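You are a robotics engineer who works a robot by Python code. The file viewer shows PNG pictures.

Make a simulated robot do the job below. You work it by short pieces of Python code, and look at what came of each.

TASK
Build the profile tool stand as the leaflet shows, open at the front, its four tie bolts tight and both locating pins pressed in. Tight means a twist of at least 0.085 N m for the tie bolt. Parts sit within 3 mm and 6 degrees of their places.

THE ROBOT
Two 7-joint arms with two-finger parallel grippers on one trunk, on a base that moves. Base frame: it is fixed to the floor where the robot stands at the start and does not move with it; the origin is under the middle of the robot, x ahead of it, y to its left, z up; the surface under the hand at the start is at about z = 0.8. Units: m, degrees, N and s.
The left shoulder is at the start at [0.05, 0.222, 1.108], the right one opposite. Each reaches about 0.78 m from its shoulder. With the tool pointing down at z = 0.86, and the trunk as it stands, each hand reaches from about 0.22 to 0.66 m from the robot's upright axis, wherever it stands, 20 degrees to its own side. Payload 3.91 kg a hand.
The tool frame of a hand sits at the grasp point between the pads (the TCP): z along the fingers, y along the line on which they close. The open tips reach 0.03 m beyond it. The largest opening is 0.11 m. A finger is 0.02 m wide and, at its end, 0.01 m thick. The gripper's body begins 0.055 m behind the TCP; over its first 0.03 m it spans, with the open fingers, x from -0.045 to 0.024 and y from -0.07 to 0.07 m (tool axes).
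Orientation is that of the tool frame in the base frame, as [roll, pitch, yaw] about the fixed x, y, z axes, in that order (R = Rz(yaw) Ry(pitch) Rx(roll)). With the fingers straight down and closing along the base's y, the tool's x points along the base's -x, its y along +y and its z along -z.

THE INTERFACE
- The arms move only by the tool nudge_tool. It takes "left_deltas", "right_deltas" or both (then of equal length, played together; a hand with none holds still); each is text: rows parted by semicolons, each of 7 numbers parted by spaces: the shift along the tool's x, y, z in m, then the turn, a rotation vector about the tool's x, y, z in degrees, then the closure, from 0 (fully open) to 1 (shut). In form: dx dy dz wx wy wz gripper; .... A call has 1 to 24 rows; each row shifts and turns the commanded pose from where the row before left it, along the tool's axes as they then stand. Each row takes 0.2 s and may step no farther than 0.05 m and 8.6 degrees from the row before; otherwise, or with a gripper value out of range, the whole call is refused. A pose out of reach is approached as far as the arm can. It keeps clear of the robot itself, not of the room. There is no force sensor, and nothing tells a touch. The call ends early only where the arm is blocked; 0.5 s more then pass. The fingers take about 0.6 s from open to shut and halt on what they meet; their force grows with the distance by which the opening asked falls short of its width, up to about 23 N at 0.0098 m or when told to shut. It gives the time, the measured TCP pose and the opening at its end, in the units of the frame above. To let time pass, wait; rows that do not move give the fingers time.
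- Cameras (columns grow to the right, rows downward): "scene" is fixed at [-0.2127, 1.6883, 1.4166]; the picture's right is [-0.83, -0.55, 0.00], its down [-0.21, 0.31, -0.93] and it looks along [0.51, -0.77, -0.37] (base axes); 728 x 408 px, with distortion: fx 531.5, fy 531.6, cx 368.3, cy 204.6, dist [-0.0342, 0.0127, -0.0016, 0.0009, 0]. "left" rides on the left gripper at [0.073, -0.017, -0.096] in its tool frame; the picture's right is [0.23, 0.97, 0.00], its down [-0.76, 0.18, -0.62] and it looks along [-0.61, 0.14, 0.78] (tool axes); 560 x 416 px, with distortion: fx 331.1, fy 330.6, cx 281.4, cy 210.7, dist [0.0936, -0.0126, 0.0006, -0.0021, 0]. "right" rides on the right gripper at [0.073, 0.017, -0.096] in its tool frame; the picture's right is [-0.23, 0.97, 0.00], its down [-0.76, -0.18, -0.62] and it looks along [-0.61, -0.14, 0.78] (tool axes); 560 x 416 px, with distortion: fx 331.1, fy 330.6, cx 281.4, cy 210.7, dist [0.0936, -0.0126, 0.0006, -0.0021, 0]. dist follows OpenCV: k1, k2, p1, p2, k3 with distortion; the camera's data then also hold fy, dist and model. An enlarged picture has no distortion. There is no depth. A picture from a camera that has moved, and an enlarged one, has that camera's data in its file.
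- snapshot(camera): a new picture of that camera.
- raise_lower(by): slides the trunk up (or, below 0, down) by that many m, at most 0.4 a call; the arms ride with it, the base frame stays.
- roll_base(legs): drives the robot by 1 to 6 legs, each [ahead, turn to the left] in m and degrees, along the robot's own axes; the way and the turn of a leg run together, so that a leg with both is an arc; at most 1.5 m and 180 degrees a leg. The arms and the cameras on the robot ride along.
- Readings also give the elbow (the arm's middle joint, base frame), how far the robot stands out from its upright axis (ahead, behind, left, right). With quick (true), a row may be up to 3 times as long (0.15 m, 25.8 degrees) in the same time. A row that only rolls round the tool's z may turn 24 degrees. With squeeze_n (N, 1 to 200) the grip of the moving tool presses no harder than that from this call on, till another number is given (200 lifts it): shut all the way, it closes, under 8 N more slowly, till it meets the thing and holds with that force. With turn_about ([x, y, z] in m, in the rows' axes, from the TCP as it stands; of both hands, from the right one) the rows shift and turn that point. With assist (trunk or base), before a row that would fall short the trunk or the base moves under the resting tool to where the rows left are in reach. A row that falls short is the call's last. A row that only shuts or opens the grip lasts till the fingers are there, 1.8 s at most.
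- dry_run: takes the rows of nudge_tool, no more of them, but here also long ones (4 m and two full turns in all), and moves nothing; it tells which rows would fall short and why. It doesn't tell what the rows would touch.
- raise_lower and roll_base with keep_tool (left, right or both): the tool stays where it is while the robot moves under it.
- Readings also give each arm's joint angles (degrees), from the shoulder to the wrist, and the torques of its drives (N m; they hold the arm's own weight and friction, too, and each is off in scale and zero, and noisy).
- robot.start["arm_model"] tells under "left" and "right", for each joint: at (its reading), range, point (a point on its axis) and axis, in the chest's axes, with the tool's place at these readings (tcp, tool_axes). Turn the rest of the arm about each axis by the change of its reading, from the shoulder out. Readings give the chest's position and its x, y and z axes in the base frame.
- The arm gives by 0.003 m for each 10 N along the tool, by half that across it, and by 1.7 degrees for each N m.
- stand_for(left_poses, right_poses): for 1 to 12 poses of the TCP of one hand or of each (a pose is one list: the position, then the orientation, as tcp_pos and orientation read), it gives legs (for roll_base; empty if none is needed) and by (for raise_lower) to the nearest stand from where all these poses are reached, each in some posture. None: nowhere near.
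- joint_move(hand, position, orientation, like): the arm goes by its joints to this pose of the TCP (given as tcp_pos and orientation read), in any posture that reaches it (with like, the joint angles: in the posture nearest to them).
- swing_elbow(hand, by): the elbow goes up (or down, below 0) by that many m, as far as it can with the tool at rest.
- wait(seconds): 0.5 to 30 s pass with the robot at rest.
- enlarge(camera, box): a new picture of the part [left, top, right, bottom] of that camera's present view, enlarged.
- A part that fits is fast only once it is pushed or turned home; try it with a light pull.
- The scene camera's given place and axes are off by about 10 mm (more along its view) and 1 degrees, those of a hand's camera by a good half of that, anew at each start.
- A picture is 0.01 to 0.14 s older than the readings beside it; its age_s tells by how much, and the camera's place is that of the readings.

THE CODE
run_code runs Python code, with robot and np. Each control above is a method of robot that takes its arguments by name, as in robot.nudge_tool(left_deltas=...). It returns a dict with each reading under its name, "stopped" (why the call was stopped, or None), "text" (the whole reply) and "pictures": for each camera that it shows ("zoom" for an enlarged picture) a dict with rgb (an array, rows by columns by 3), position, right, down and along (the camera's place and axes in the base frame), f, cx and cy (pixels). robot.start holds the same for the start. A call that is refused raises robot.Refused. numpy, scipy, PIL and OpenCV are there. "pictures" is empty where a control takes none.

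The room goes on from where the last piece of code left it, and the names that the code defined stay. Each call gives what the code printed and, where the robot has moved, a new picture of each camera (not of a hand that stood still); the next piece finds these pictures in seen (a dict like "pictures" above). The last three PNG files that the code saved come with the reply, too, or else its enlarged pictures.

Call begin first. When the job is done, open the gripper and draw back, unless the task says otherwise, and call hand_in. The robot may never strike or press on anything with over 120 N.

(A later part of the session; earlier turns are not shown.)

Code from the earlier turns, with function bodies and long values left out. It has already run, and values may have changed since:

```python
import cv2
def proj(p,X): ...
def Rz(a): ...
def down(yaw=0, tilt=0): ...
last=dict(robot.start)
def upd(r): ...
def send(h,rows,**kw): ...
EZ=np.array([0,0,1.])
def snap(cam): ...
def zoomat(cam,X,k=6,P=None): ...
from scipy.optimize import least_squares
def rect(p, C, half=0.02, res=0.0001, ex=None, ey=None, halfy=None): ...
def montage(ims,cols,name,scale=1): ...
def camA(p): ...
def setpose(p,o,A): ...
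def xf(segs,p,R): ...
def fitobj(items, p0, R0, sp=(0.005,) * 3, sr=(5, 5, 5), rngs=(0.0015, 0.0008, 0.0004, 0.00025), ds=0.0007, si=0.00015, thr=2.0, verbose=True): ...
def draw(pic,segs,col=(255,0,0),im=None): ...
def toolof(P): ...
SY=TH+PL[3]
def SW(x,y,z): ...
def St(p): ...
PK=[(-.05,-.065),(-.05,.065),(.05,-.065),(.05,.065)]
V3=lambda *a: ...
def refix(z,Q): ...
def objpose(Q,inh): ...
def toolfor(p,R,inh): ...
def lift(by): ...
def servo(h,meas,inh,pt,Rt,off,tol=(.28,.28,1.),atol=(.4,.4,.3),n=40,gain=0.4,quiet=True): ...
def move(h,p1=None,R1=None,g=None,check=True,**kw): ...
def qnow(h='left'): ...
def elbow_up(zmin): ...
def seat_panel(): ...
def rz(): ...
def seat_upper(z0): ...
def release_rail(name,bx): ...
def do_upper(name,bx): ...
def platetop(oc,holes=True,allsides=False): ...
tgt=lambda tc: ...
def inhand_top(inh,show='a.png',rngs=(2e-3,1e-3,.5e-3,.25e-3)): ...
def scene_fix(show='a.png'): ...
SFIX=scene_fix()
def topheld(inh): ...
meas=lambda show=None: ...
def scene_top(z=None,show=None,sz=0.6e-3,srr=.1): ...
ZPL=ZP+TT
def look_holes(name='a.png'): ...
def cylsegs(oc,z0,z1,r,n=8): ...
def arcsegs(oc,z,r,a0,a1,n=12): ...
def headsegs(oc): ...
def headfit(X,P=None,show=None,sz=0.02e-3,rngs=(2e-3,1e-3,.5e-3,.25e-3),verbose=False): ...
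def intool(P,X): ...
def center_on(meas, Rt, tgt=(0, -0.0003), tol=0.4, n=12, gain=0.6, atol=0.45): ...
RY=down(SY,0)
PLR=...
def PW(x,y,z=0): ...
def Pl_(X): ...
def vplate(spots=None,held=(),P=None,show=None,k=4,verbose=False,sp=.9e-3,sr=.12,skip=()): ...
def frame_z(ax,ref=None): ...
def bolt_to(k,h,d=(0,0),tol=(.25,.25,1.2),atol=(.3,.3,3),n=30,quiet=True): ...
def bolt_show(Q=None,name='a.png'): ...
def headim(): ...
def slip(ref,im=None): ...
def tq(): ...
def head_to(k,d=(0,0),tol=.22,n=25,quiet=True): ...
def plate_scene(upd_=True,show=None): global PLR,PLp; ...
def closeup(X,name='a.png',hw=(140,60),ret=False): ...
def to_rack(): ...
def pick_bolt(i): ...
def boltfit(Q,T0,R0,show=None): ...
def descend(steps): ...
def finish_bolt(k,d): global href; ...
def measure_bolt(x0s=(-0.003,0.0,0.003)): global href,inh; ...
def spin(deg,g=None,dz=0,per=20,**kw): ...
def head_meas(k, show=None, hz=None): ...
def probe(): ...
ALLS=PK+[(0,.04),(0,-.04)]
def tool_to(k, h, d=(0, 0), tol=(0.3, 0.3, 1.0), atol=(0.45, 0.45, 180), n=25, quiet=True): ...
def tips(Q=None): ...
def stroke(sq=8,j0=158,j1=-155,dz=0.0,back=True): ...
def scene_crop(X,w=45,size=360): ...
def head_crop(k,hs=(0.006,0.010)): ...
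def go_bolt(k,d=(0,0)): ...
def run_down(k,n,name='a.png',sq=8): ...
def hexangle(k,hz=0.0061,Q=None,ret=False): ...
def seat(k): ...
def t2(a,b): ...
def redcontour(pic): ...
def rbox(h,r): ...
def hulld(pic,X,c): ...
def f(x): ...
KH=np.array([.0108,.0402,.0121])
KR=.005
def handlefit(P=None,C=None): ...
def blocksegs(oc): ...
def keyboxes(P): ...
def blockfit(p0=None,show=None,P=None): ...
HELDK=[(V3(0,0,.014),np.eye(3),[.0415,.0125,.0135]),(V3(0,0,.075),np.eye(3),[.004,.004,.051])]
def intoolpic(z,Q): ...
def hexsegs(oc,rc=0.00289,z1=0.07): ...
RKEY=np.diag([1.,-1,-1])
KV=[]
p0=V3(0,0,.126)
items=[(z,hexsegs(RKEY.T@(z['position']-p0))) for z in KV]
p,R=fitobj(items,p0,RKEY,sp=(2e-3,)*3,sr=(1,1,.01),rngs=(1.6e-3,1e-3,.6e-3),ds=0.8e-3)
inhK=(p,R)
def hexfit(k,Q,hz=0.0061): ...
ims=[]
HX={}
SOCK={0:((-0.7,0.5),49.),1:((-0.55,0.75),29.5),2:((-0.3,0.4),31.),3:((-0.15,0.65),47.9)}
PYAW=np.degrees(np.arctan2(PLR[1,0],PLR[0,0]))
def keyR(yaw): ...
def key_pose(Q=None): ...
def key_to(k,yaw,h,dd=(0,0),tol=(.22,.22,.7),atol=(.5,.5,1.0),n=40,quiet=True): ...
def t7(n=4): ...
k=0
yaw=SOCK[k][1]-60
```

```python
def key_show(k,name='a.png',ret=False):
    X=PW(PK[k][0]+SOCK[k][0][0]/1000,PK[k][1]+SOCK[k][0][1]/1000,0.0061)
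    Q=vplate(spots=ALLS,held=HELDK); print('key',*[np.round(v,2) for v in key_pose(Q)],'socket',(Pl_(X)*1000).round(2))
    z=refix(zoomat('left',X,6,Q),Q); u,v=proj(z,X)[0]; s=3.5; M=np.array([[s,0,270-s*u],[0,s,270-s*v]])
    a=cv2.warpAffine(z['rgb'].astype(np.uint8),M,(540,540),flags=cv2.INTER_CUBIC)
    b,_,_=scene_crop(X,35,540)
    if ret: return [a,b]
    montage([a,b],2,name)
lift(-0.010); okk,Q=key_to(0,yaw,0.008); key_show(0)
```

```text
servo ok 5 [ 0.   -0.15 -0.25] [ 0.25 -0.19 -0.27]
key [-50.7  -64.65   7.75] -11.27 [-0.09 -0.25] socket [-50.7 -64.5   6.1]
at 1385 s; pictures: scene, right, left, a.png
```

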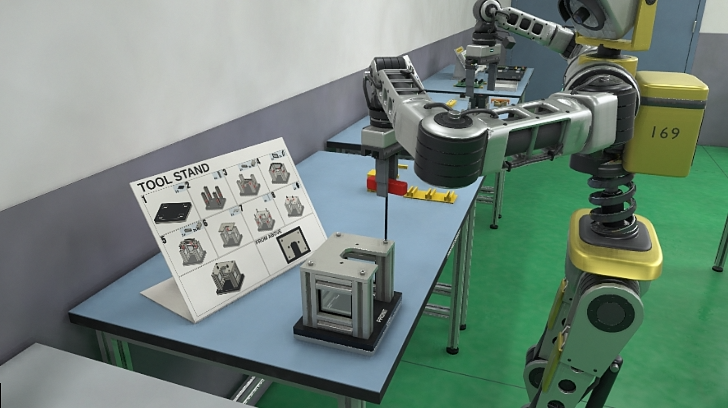

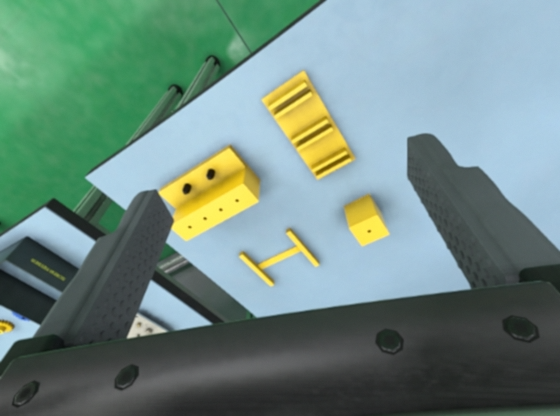

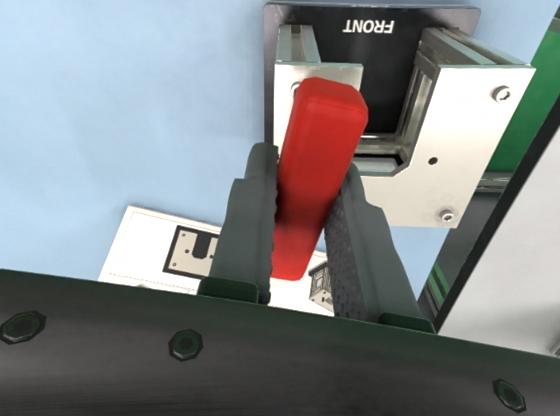

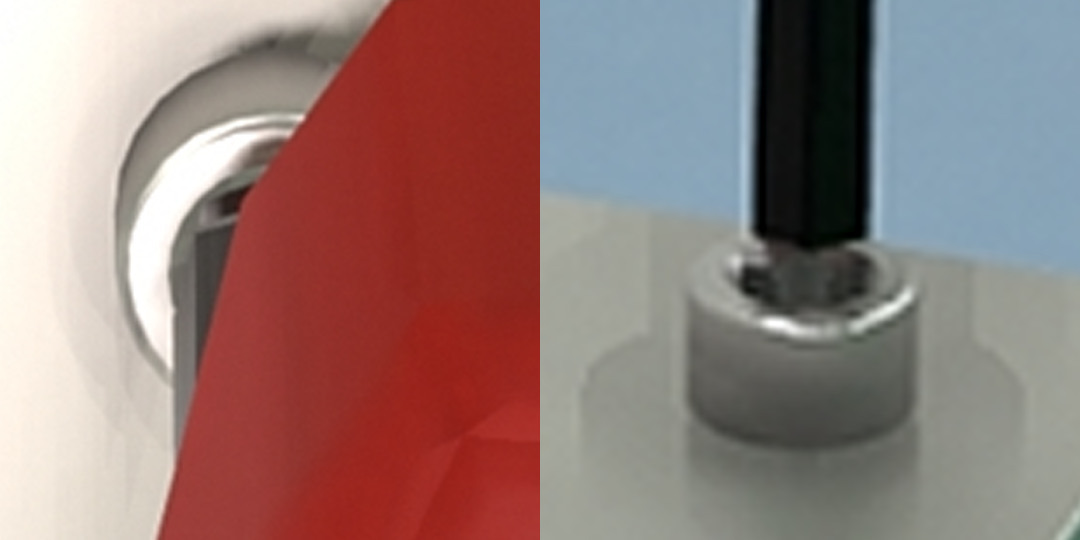

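```python
HTOP=0.0057
def key_show(k,name='a.png',ret=False,ov=True):
    X=PW(PK[k][0]+SOCK[k][0][0]/1000,PK[k][1]+SOCK[k][0][1]/1000,HTOP)
    Q=vplate(spots=ALLS,held=HELDK); print('key',*[np.round(v,2) for v in key_pose(Q)],'socket',(Pl_(X)*1000).round(2)); p,R=objpose(Q,inhK)
    z=refix(zoomat('left',X,6,Q),Q); u,v=proj(z,X)[0]; s=3.5; M=np.array([[s,0,270-s*u],[0,s,270-s*v]])
    a=cv2.warpAffine(z['rgb'].astype(np.uint8),M,(540,540),flags=cv2.INTER_CUBIC)
    b,z2,M2=scene_crop(X,35,540)
    if ov:
      for im,zz,MM in ((a,z,M),(b,z2,M2)):
        t=np.linspace(0,2*np.pi,37); pl=lambda Y,c: [cv2.circle(im,tuple(np.round(MM@np.r_[w,1]).astype(int)),1,c,-1) for w in proj(zz,Y)]
        for r,dz in((.00495,-.0004),(.0032,0),(.00495,-.0058)): pl(X+np.stack([r*np.cos(t),r*np.sin(t),dz+0*t],1),(0,255,0))
        C=np.array([[.00278*np.cos(w),.00278*np.sin(w),0] for w in np.radians(np.arange(7)*60)])
        pl(np.concatenate([np.linspace(C[i],C[i+1],6) for i in range(6)])@R.T+p,(0,255,255))
    if ret: return [a,b]
    montage([a,b],2,name)
key_show(0)
```

```text
key [-50.7  -64.65   7.75] -11.27 [-0.09 -0.25] socket [-50.7 -64.5   5.7]
at 1385 s; pictures: a.png
```

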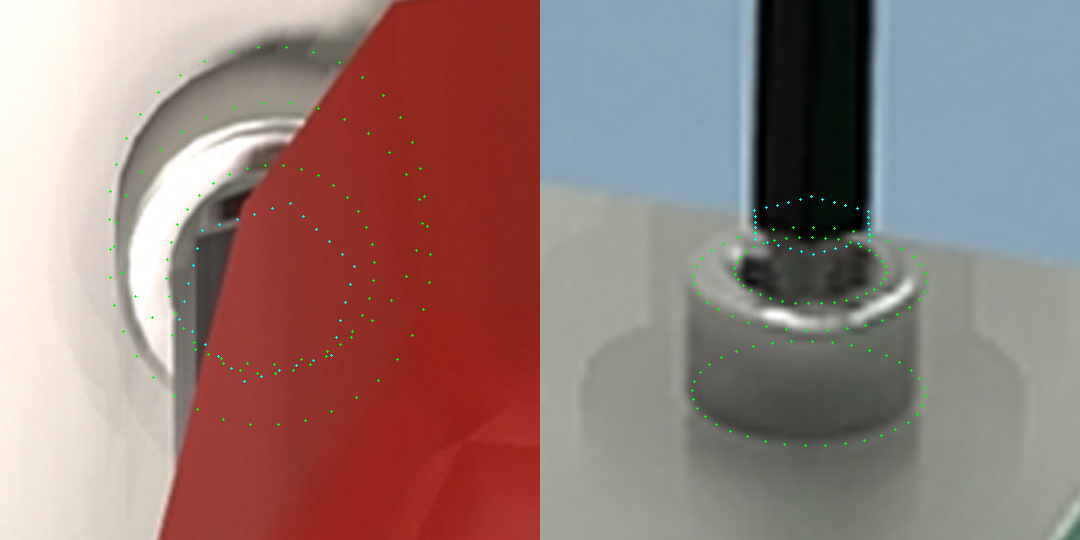

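```python
SOCK[0]=((-0.35,0.75),49.)
okk,Q=key_to(0,yaw,0.0075,dd=(0.1,0)); A_=key_show(0,ret=True)
t0=tq(); lift(-0.003); print(np.round(key_pose()[0],2),(tq()-t0).round(1)); lift(-0.002); print((tq()-t0).round(1))
B_=key_show(0,ret=True,ov=False); montage(A_+B_,2,'a.png',0.9)
```

```text
servo ok 4 [ 0.11 -0.21 -0.01] [ 0.23 -0.07 -0.25]
key [-50.13 -64.47   7.5 ] -11.25 [ 0.02 -0.24] socket [-50.35 -64.25   5.7 ]
[-50.4  -63.84   4.57] [-0.2 -1.  -0.2 -0.2 -0.1  0.   0.1]
[ 0.1 -0.9 -0.  -0.5 -0.1 -0.1  0. ]
key [-50.48 -64.03   2.33] -11.3 [-0.04 -0.12] socket [-50.35 -64.25   5.7 ]
at 1388 s; pictures: scene, right, left, a.png
```

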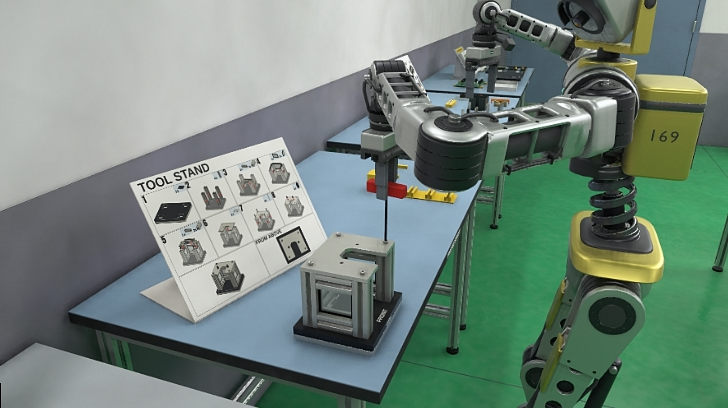

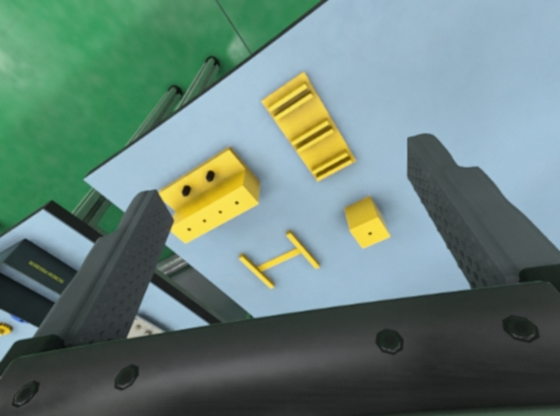

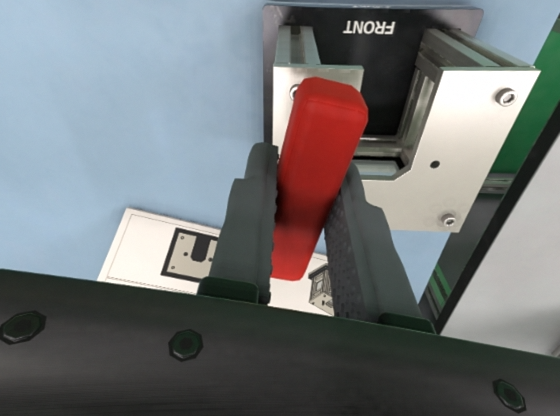

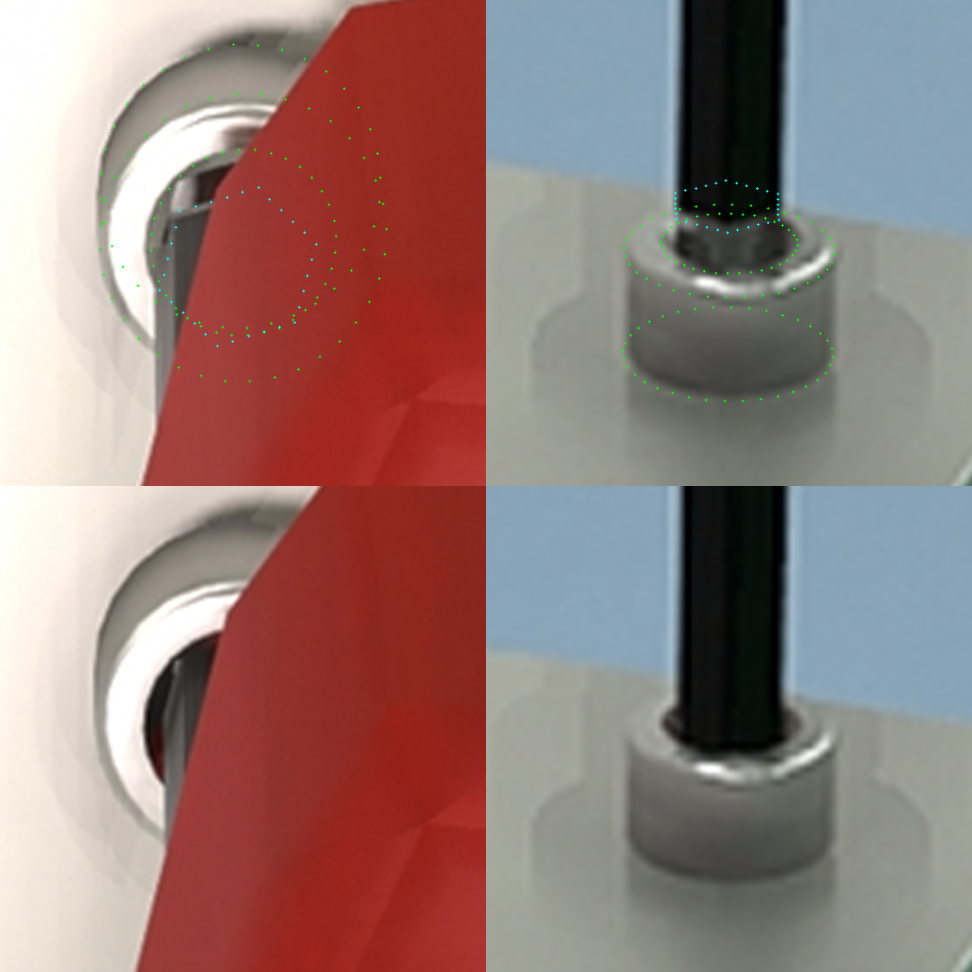

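```python
def handle_yaw():
    P=snap('left'); tp,tR=toolof(P); z=intoolpic(P,P); c=redcontour(P)[::2]
    def f(x): return np.r_[hulld(z,rbox(KH,KR)@Rz(x[3]).T+V3(0,0,.0131)+x[:3],c),x[2]/0.3e-3]
    r=least_squares(f,[0,0,0,0],loss='cauchy',f_scale=0.7,x_scale=[1e-3]*3+[1]); return r.x[3],r.x[:3]*1000
def tighten(goal=0.18,step=3,maxdeg=60,sq=14):
    send('left',[[0,0,0,0,0,0,1.0]],squeeze_n=sq); y0=handle_yaw()[0]; tot=0; q0=qnow()[6]
    while tot<maxdeg:
        spin(step,g=1.0,squeeze_n=sq); tot+=step; t=t7(4); m=t.mean()
        if abs(m)>goal*.7: t=np.r_[t,t7(7)[1:]]; m=t.mean()
        print(tot,'q7 %.1f'%(q0-qnow()[6]),'T %.3f'%m,'w',last['left_width'],'handle %.1f'%(handle_yaw()[0]-y0))
        if abs(m)>goal: break
    return tot
tighten(maxdeg=36); plate_scene(False); key_show(0,ov=False)
```

```text
3 q7 3.0 T 0.005 w 0.0215 handle 68.9
6 q7 6.0 T -0.018 w 0.0215 handle 70.0
9 q7 8.9 T -0.040 w 0.0215 handle -0.0
12 q7 11.8 T -0.072 w 0.0215 handle 5.8
15 q7 14.9 T -0.088 w 0.0215 handle -0.0
18 q7 18.1 T -0.110 w 0.0215 handle 95.8
21 q7 21.0 T -0.113 w 0.0215 handle 5.7
24 q7 24.0 T -0.098 w 0.0215 handle 5.5
27 q7 27.3 T -0.122 w 0.0215 handle 94.9
30 q7 30.1 T -0.117 w 0.0215 handle 96.2
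33 q7 33.2 T -0.128 w 0.0215 handle 94.8
36 q7 35.9 T -0.125 w 0.0215 handle 95.9
fit: n 1171 / 1171 med|e| mm 0.047 in0.1: 0.80 moved [0.15 0.12 0.01] [0.01 0.   0.06]
plate [0.23 0.03 0.19] [-0.01 -0.04  0.03]
key [-50.37 -64.34   2.22] -47.05 [ 0.07 -0.03] socket [-50.35 -64.25   5.7 ]
at 1422 s; pictures: scene, left, a.png
```

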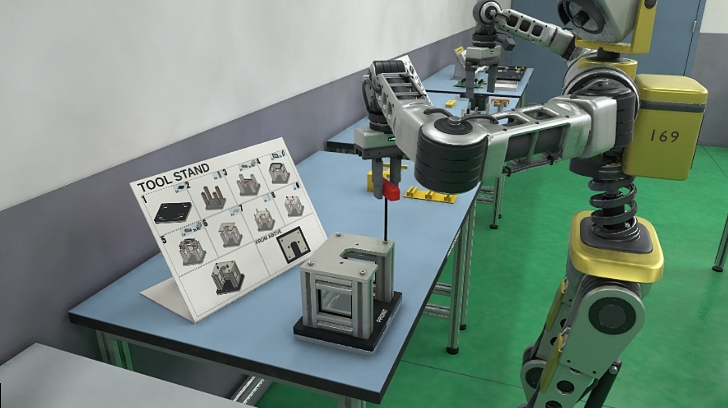

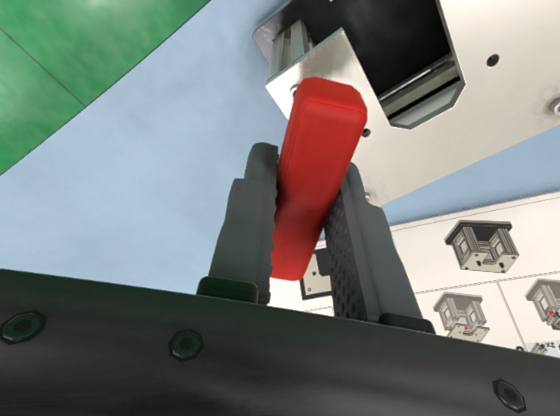

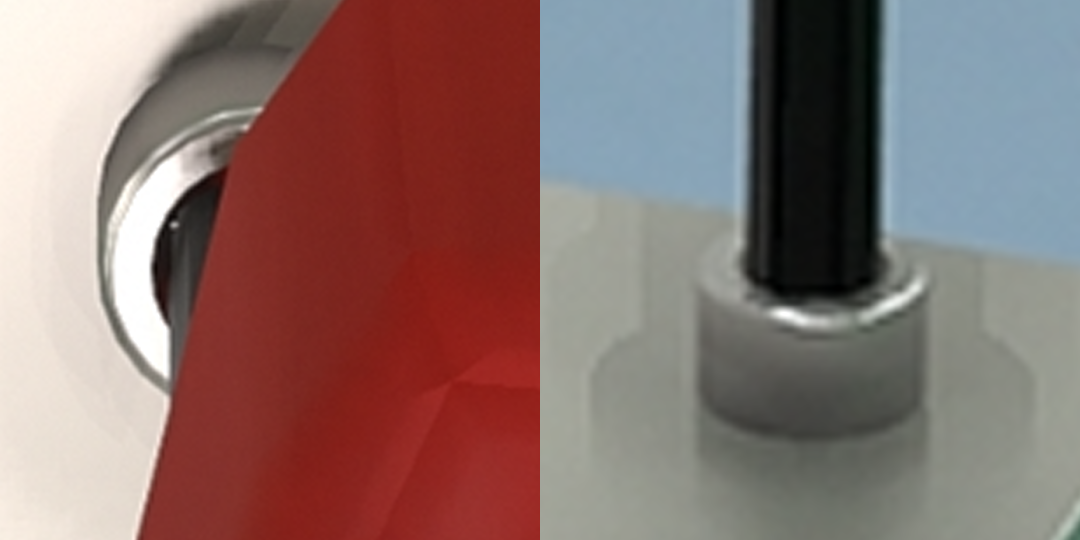

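```python
def tighten(goal=0.16,step=5,maxdeg=60,sq=14):
    send('left',[[0,0,0,0,0,0,1.0]],squeeze_n=sq); tot=0; q0=qnow()[6]
    while tot<maxdeg:
        spin(step,g=1.0,squeeze_n=sq); tot+=step; t=t7(4); m=t.mean()
        if abs(m)>goal*.6: t=np.r_[t,t7(7)[1:]]; m=t.mean()
        print(tot,'q7 %.1f'%(q0-qnow()[6]),'T %.3f'%m,'w',last['left_width'])
        if abs(m)>goal: break
    return tot
tighten(maxdeg=30); plate_scene(False); key_show(0,ov=False)
```

```text
5 q7 5.0 T -0.136 w 0.0215
10 q7 10.3 T -0.147 w 0.0215
15 q7 15.2 T -0.160 w 0.0215
20 q7 20.4 T -0.151 w 0.0215
25 q7 25.5 T -0.196 w 0.0215
fit: n 1170 / 1171 med|e| mm 0.045 in0.1: 0.80 moved [0.2  0.2  0.01] [ 0.02 -0.    0.06]
plate [0.3  0.1  0.19] [-0.   -0.04  0.03]
key [-49.43 -64.87   0.99] -72.36 [0.1  0.11] socket [-50.35 -64.25   5.7 ]
at 1448 s; pictures: scene, left, a.png
```

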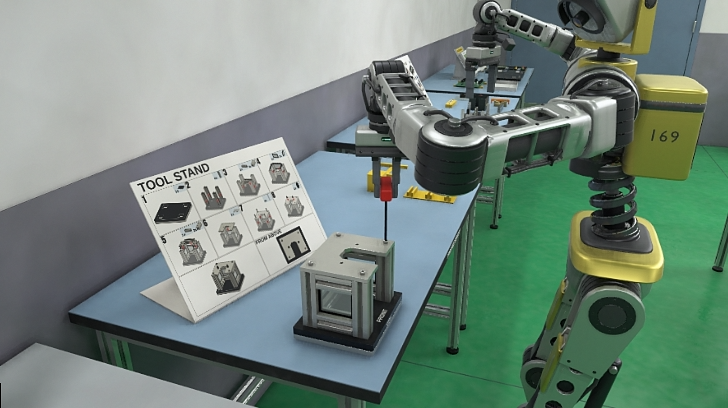

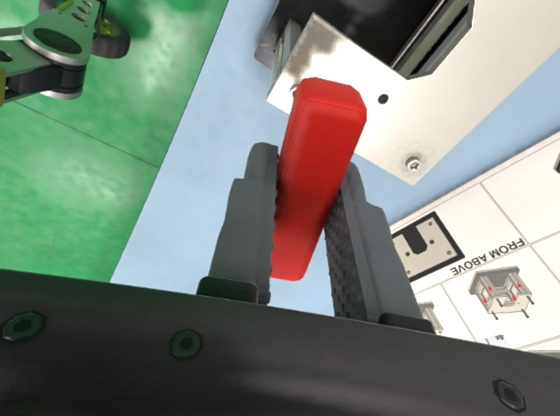

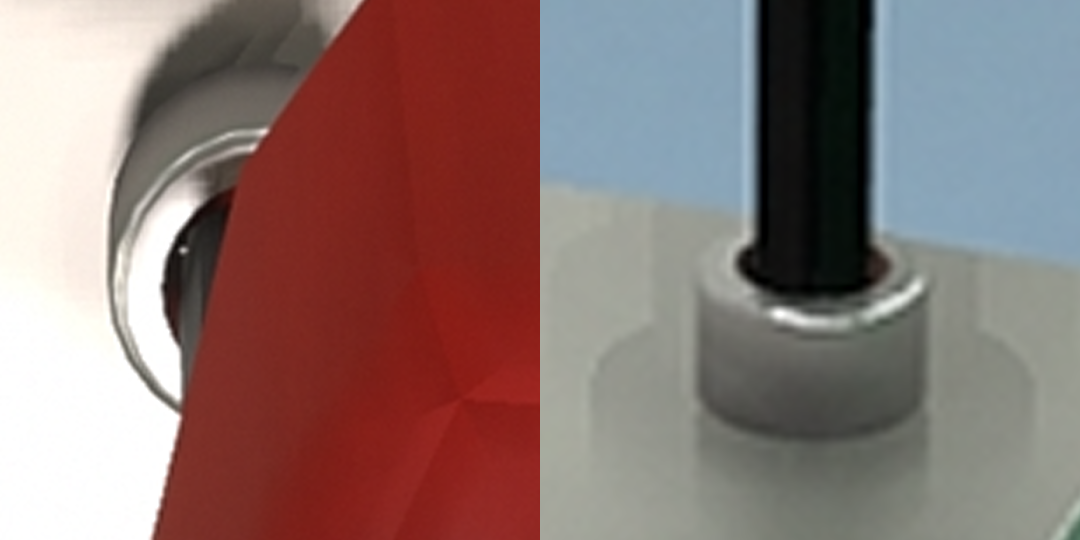

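```python
def unload(sq=14):
    tot=0
    while tot<21:
        spin(-2.5,g=1.0,squeeze_n=sq); tot+=2.5; m=t7(5).mean(); print(' back',tot,'T %.3f'%m)
        if m>-0.025: break
    y=key_pose()[1]; print('yaw at rest',round(y,1))
    lift(0.004); lift(0.012); send('left',[[0,0,0,0,0,0,1.0]],squeeze_n=200); return y
unload()
def socket_view(k):
    move('left',PW(PK[k][0]+0.028,PK[k][1]+0.055*(1 if k in(0,2) else -1),0.145),RY,verbose=False)
    Q=vplate(spots=ALLS,held=HELDK); im,uv,ph=hexfit(k,Q,HTOP); return (255*(im/255.)**1.5).astype(np.uint8)
plate_scene()
i0=socket_view(0); i3=socket_view(3); montage([i0,i3],2,'a.png',1.5)
```

```text
back 2.5 T -0.006
yaw at rest -69.6
fit: n 1169 / 1171 med|e| mm 0.046 in0.1: 0.80 moved [0.09 0.24 0.01] [ 0.02 -0.   -0.01]
plate [0.2  0.17 0.19] [-0.   -0.04 -0.04]
at 1456 s; pictures: scene, right, left, a.png
```

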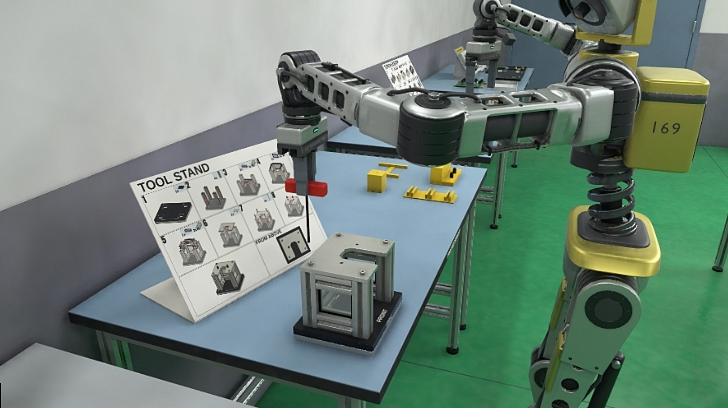

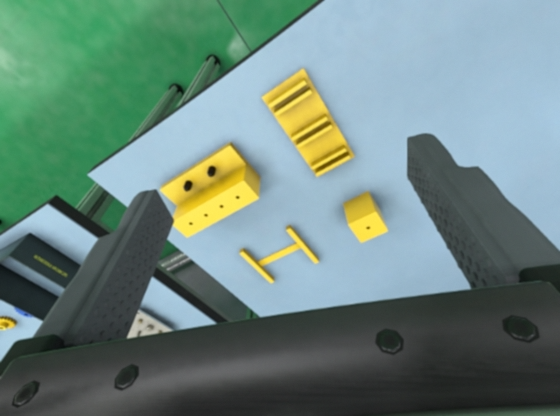

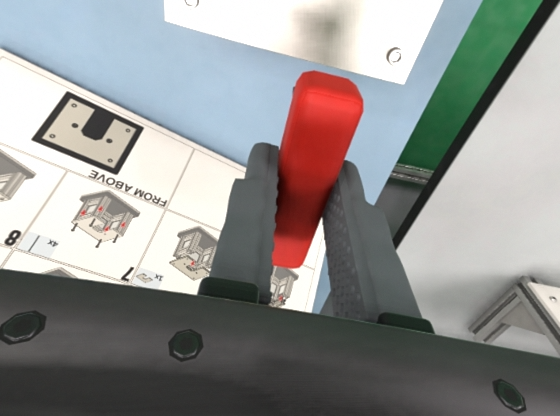

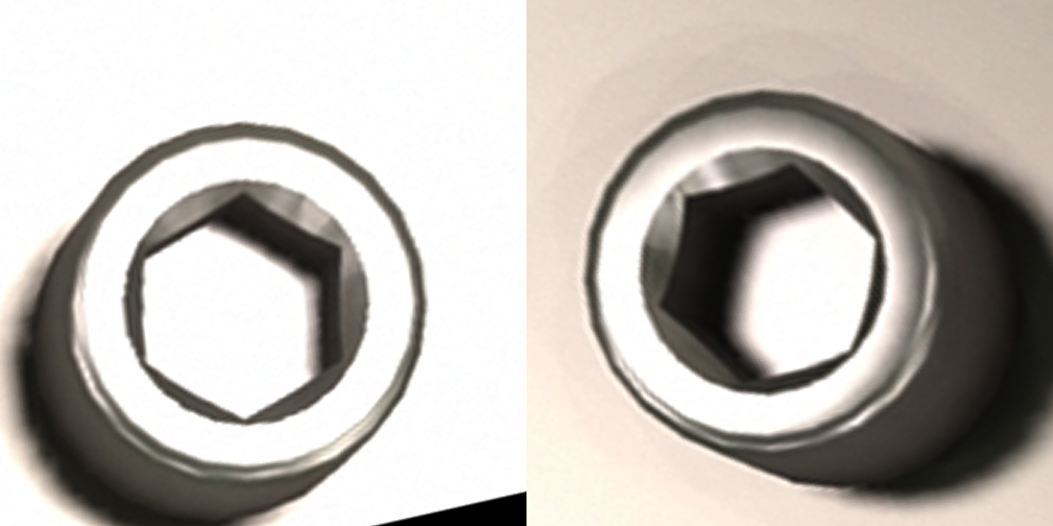

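```python
print(last['left_width'])
def measure_key(z0=0.129,yaws=(0,60,-60)):
    global inhK,HELDK
    KV=[]
    for yaw in yaws:
        move('left',SW(-0.005,0.0,ZPL+0.15),down(SY+yaw,0),verbose=False,astep=8)
        Q=vplate(spots=ALLS,held=HELDK); tp,tR=toolof(Q); T=tp+tR@[0,0,0.08]
        Ps=refix(snap('scene'),SFIX); z=refix(zoomat('scene',T,6,Ps),SFIX); KV.append(intoolpic(z,Q))
    p0=V3(0,0,z0)
    items=[(z,hexsegs(RKEY.T@(z['position']-p0),0.00277)) for z in KV]
    p,R=fitobj(items,p0,RKEY,sp=(3e-3,)*3,sr=(2,2,.01),rngs=(2.2e-3,1.6e-3,1e-3,.6e-3),ds=0.8e-3)
    print('tip',p*1000,'handle',(p+R[:,2]*.112)*1000)
    ims=[]
    for z,sg in items:
        im=draw(z,xf(sg,p,R)); u,v=proj(z,p)[0].astype(int); ims.append(im[:,u-170:u+170])
    montage(ims,3,'a.png',1.4); return p,R
HELDK=[(V3(0,0,.016),np.eye(3),[.0425,.0125,.016]),(V3(0,0,.078),np.eye(3),[.004,.004,.054])]
pk,Rk_=measure_key()
```

```text
0.0213
fit: n 570 / 570 med|e| mm 0.061 in0.1: 0.74 moved [-0.58 -0.44  3.47] [ 0.27 -0.3   0.  ]
tip [ -0.5767  -0.4424 132.4669] handle [ 0.0129  0.0773 20.4696]
at 1462 s; pictures: scene, left, a.png
```

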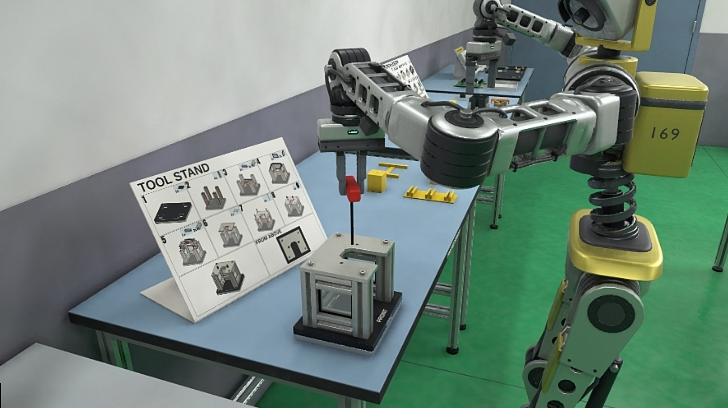

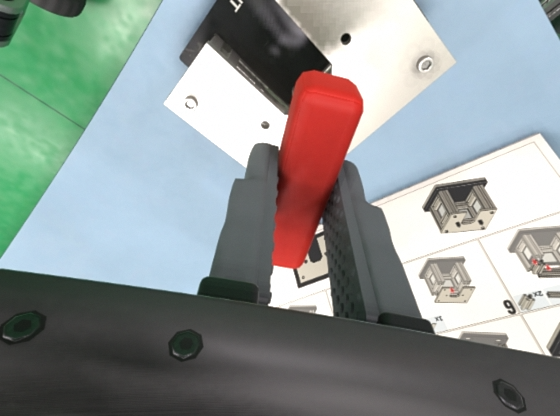

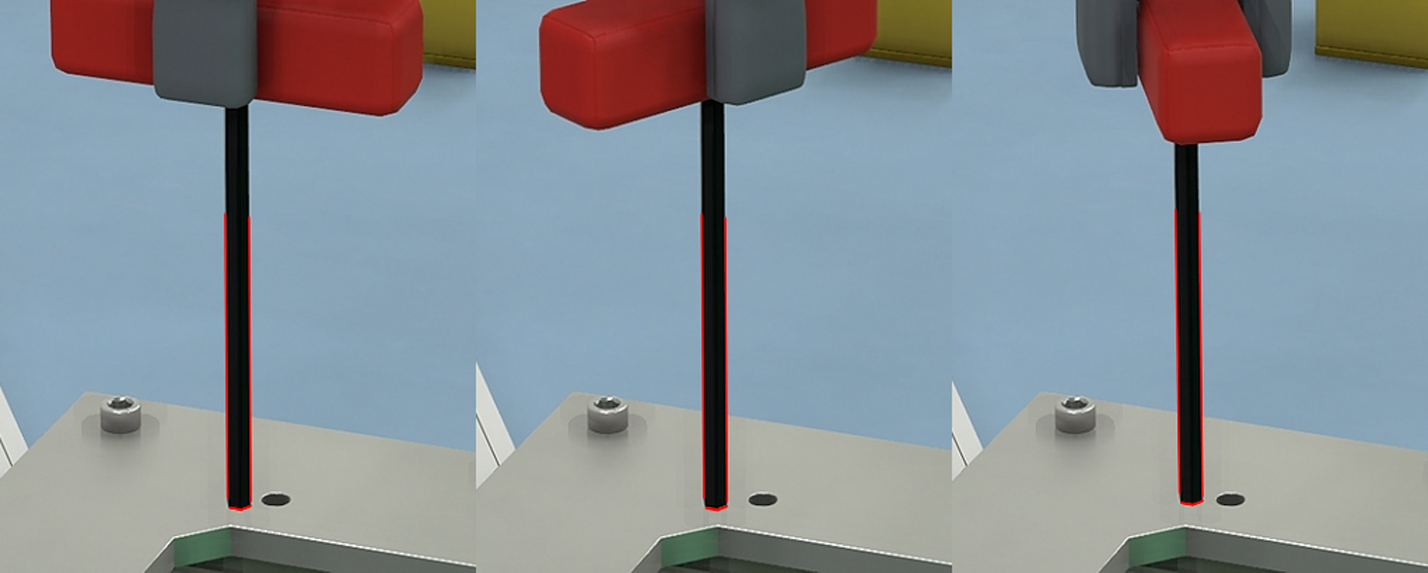

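```python
inhK=(pk,Rk_)
def hover(k,yaw):
    tpt,tRt=toolfor(PW(PK[k][0],PK[k][1],0.022),keyR(yaw),inhK); move('left',tpt,tRt,verbose=False)
    elbow_up(last['chest position'][2]-0.02)
    key_to(k,yaw,0.020,tol=(1,1,2),atol=(.6,.6,1.5)); lift(-0.011)
    okk,Q=key_to(k,yaw,0.008); key_show(k); print(qnow())
SOCK[3]=((-0.2,0.7),47.9)
k=3; yaw=SOCK[k][1]-60; hover(k,yaw)
```

```text
servo ok 1 [ 0.31 -0.27  0.64] [-0.17 -0.1  -0.11]
servo ok 35 [-0.2  -0.12  0.17] [-0.16 -0.04 -0.12]
key [49.6  65.58  8.18] -12.21 [-0.24  0.48] socket [49.8 65.7  5.7]
[  85.7   54.7  -73.8   81.1   85.7 -102.    13.8]
at 1480 s; pictures: scene, right, left, a.png
```

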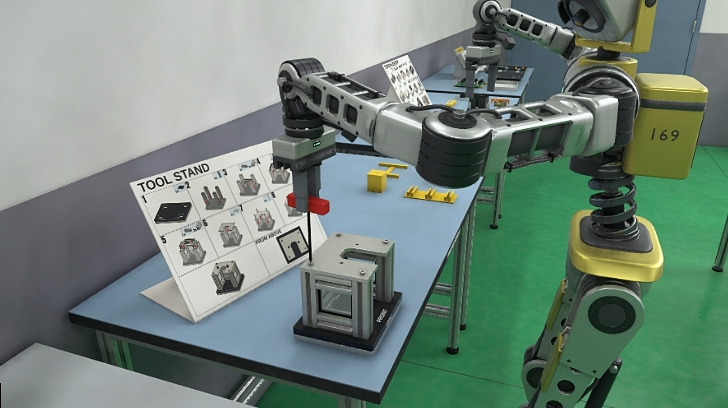

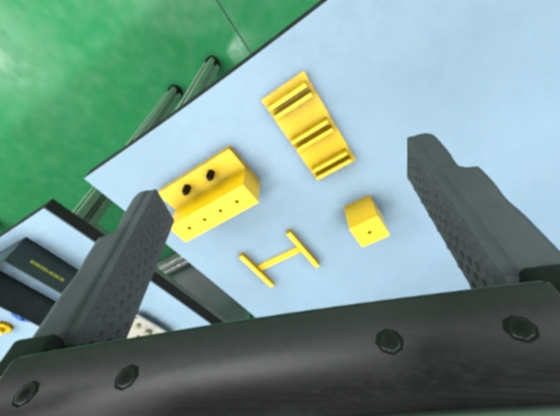

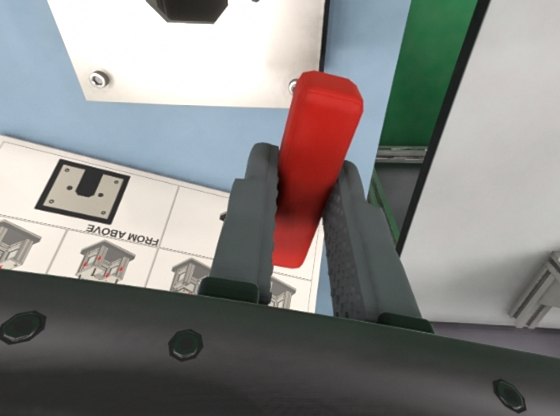

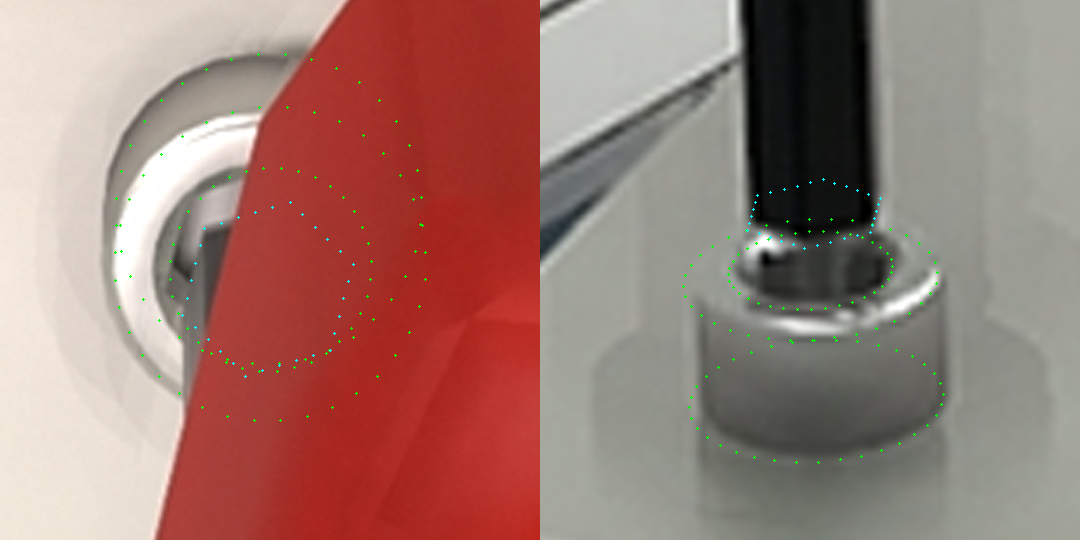

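```python
SOCK[3]=((-0.35,0.4),47.9)
def key_down(k):
    t0=tq(); z=key_pose()[0][2]; lift(-(z-4.6)/1000); p=key_pose()[0]; print(p.round(2),(tq()-t0).round(1))
    lift(-(p[2]-2.4)/1000); print((tq()-t0).round(1)); key_show(k,ov=False)
key_down(3)
```

```text
[49.95 65.45  4.53] [-0.7 -0.  -0.2 -0.3 -0.1  0.1 -0. ]
[-0.5  0.2 -0.1 -0.2 -0.   0.  -0. ]
key [49.79 65.36  2.53] -12.2 [-0.3   0.44] socket [49.65 65.4   5.7 ]
at 1482 s; pictures: scene, right, left, a.png
```

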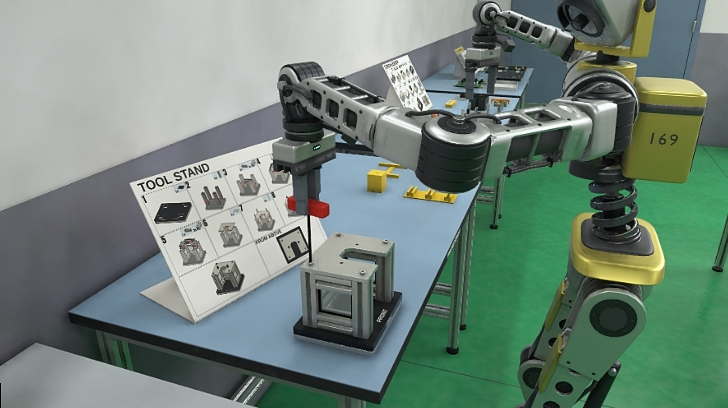

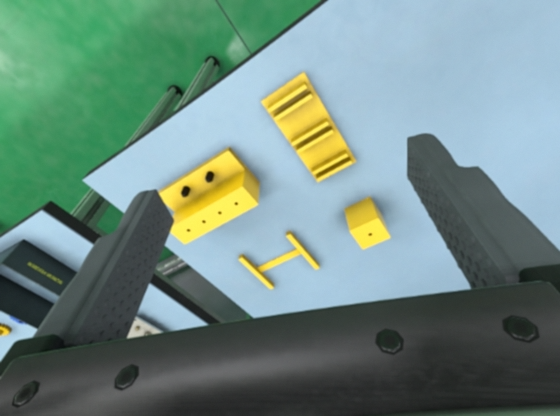

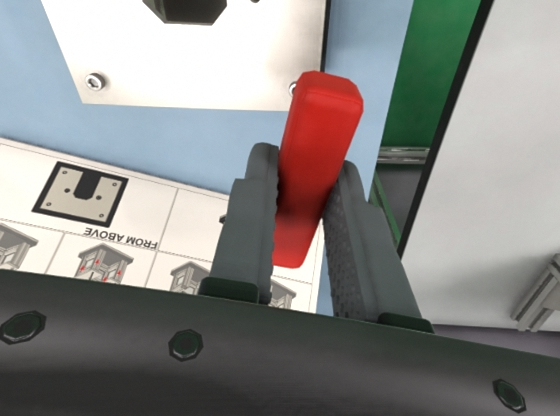

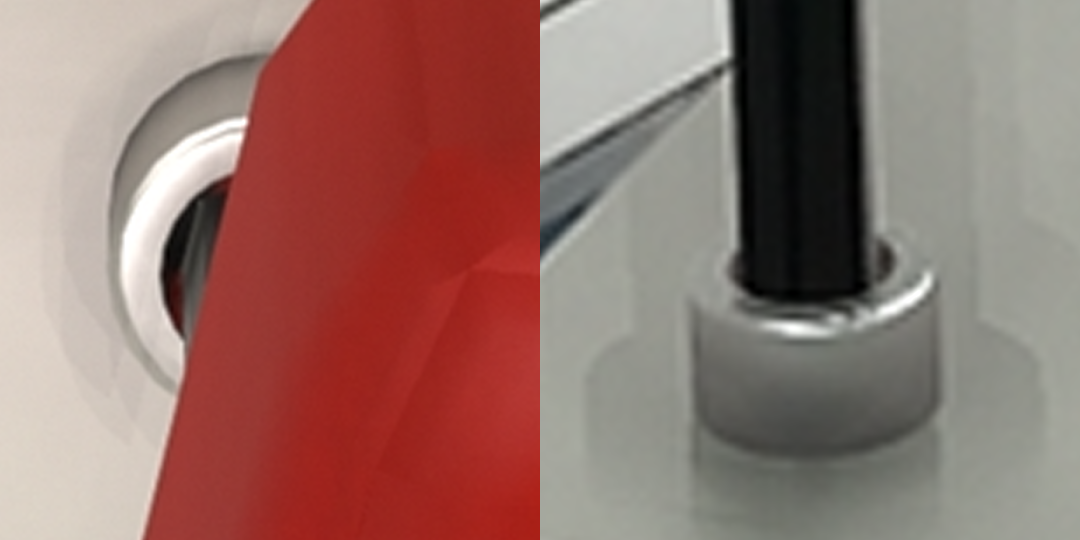

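```python
def tighten(goal=0.16,step=5,maxdeg=100):
    tot=0; q0=qnow()[6]; L=[]
    while tot<maxdeg:
        spin(step,g=1.0); tot+=step; t=t7(3); m=t.mean()
        if abs(m)>goal*.7: t=np.r_[t,t7(8)[1:]]; m=t.mean()
        L.append('%d:%.3f'%(tot,-m))
        if abs(m)>goal: break
    print(' '.join(L),'w',last['left_width']); return tot
def handle_pix():
    c=redcontour(snap('left')); return int(c[:,1].min()),int(c[:,1].max())
def unload():
    tot=0
    while tot<15:
        spin(-2.5,g=1.0); tot+=2.5; m=t7(5).mean(); print(' back',tot,'T %.3f'%m)
        if m>-0.025: break
    spin(-2.0,g=1.0); print('T %.3f'%t7(5).mean(),'yaw',round(key_pose()[1],1),handle_pix())
    t0=tq()
    for d in (0.002,0.002,0.002):
        lift(d); print(key_pose()[0].round(1),(tq()-t0).round(1),handle_pix())
tighten(); key_show(3,ov=False); unload()
```

```text
5:0.010 10:0.027 15:0.107 20:0.102 25:0.104 30:0.130 35:0.140 40:0.159 45:0.142 50:0.170 w 0.0213
key [49.19 64.9   2.02] -61.9 [0.21 0.43] socket [49.65 65.4   5.7 ]
 back 2.5 T -0.056
 back 5.0 T -0.020
T -0.022 yaw -55.2 (71, 267)
[49.1 65.   4.3] [ 0.7 -0.7  0.1  0.  -0.   0.1  0. ] (71, 267)
[49.2 65.3  7. ] [-0.1  0.2  0.   0.5  0.1  0.3  0. ] (71, 267)
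[48.8 65.6  8.9] [ 0.7 -0.5  0.5  0.   0.1  0.2 -0. ] (71, 267)
at 1532 s; pictures: scene, right, left, a.png
```

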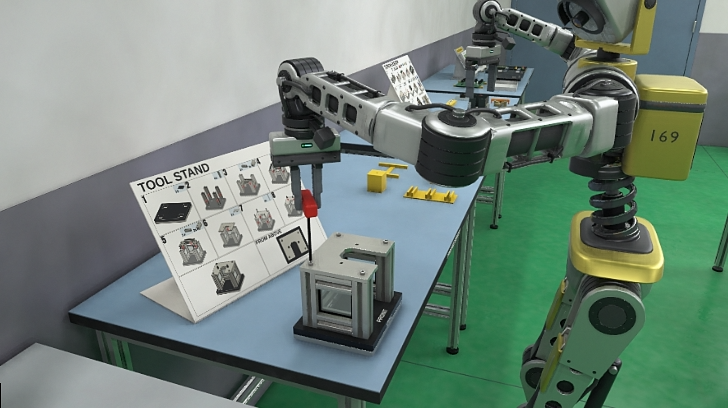

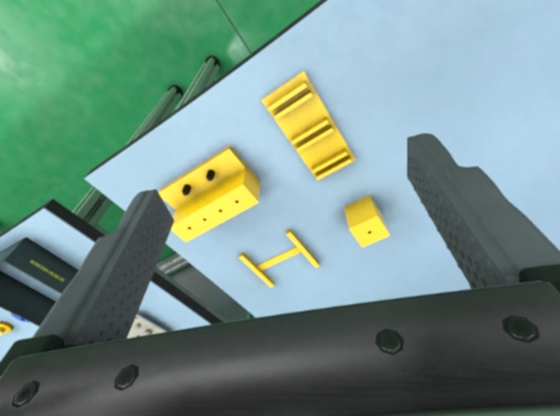

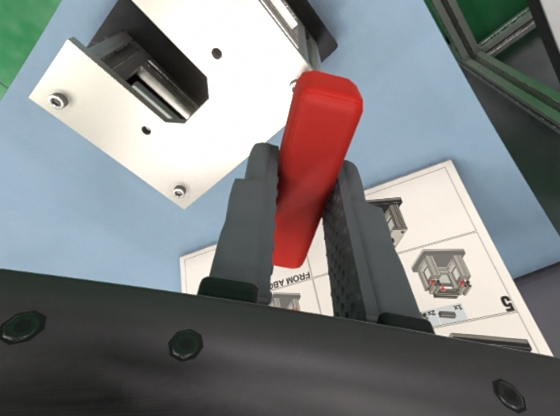

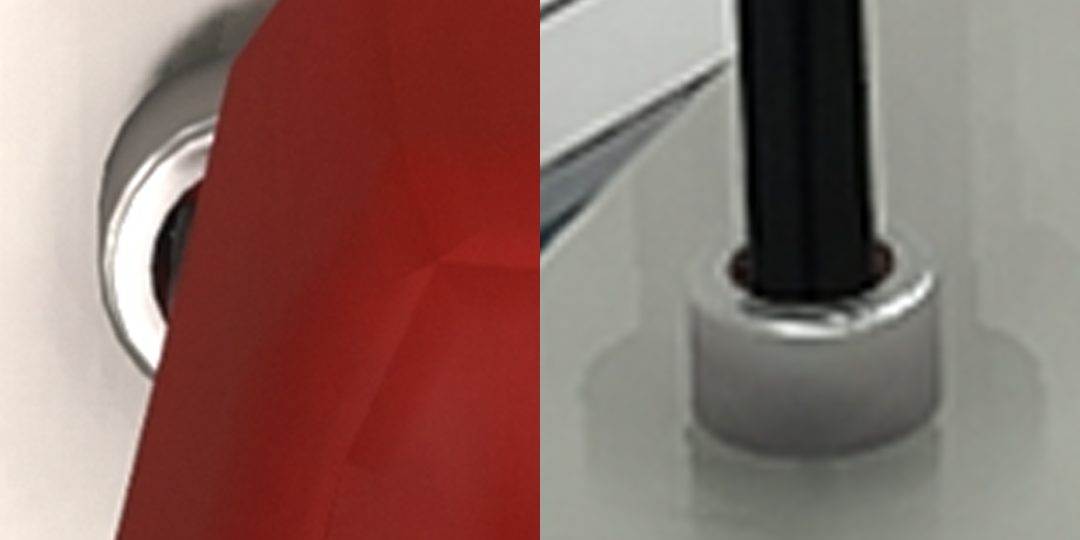

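```python
lift(0.014); plate_scene()
SOCK[1]=((-0.45,0.55),29.5)
k=1; yaw=SOCK[k][1]; hover(k,yaw)
```

```text
fit: n 1165 / 1171 med|e| mm 0.043 in0.1: 0.81 moved [0.03 0.32 0.01] [-0.    0.01 -0.11]
plate [0.3  0.47 0.21] [-0.   -0.03 -0.15]
servo ok 1 [-0.78  0.38  0.1 ] [ 0.05 -0.06 -0.12]
servo ok 8 [ 0.2   0.2  -0.11] [ 0.07 -0.1  -0.1 ]
key [-50.25  65.76   7.89] 29.52 [-0.46  0.01] socket [-50.45  65.55   5.7 ]
[  84.5   71.7  -73.3  108.1   91.8 -101.4   66.1]
at 1541 s; pictures: scene, left, a.png
```

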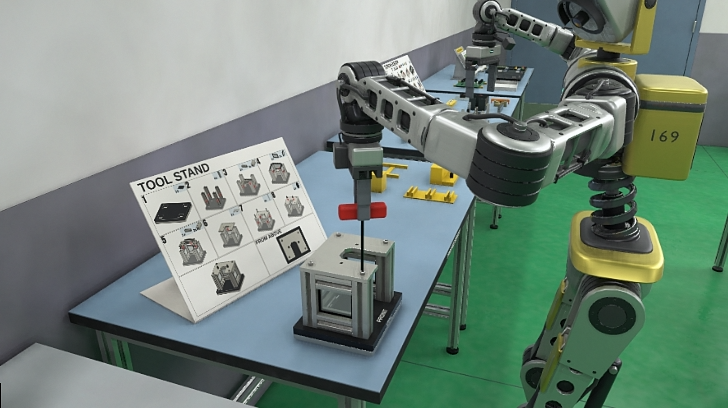

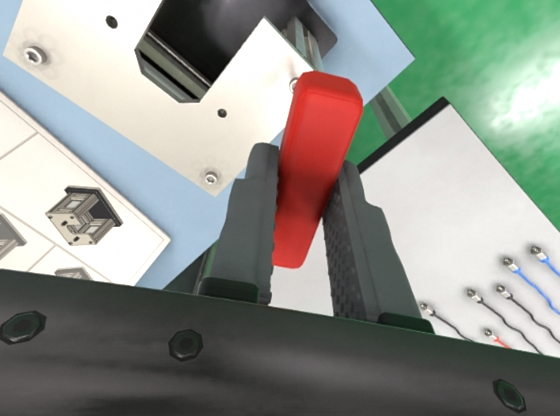

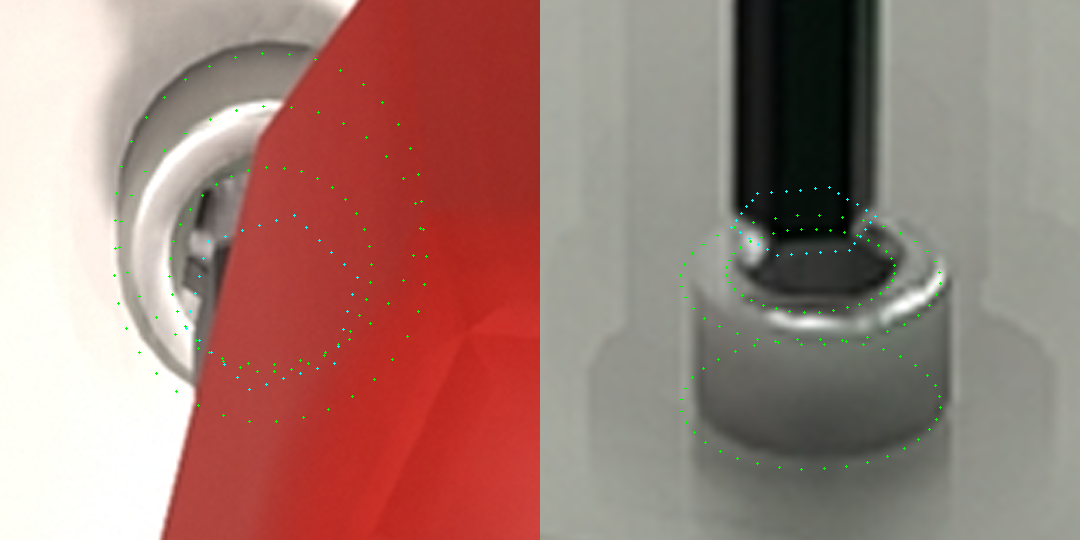

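```python
okk,Q=key_to(1,yaw,0.0075,dd=(-0.22,-0.45)); key_show(1)
```

```text
servo ok 25 [ 0.05  0.21 -0.09] [ 0.11 -0.04 -0.09]
key [-50.61  65.32   7.4 ] 29.52 [-0.4  -0.02] socket [-50.45  65.55   5.7 ]
at 1550 s; pictures: scene, a.png
```

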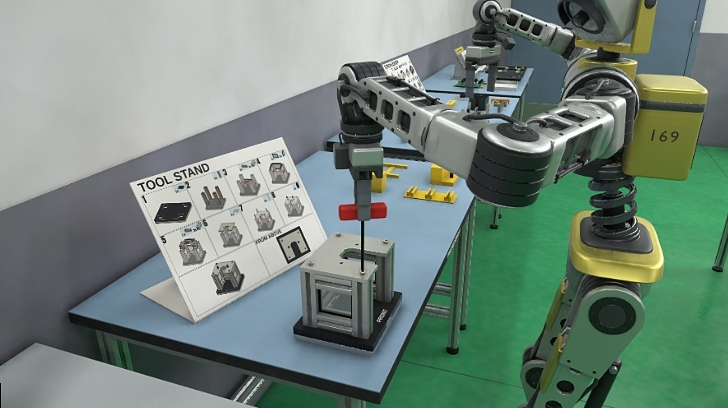

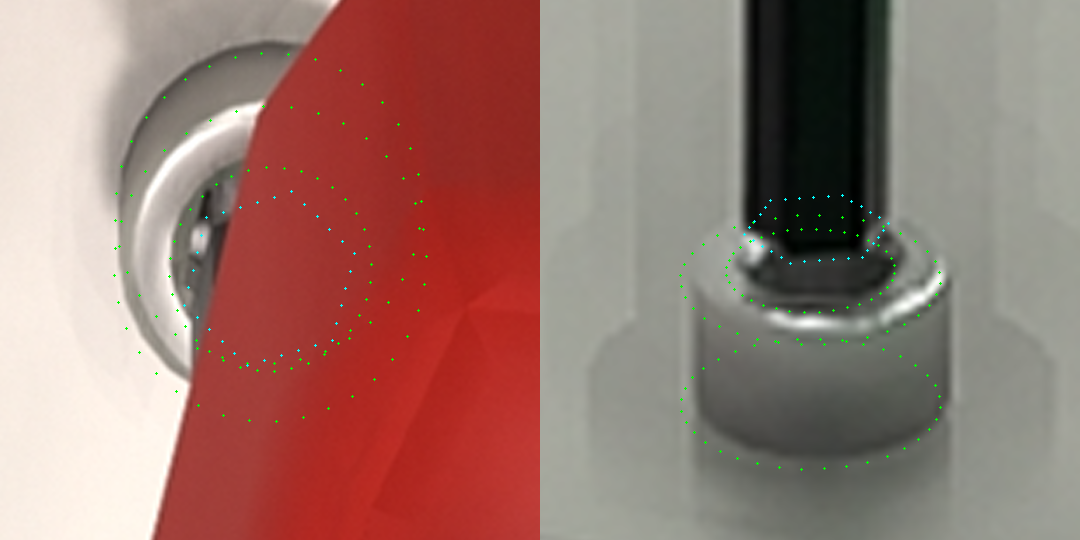

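```python
key_down(1); print(handle_pix())
```

```text
[-51.35  64.85   5.24] [-0.7  0.8 -0.2  0.3 -0.   0.   0. ]
[-0.8  0.6 -0.3  0.1  0.  -0.   0. ]
key [-50.82  65.08   2.16] 29.51 [-0.49 -0.01] socket [-50.45  65.55   5.7 ]
(71, 267)
at 1552 s; pictures: scene, right, left, a.png
```

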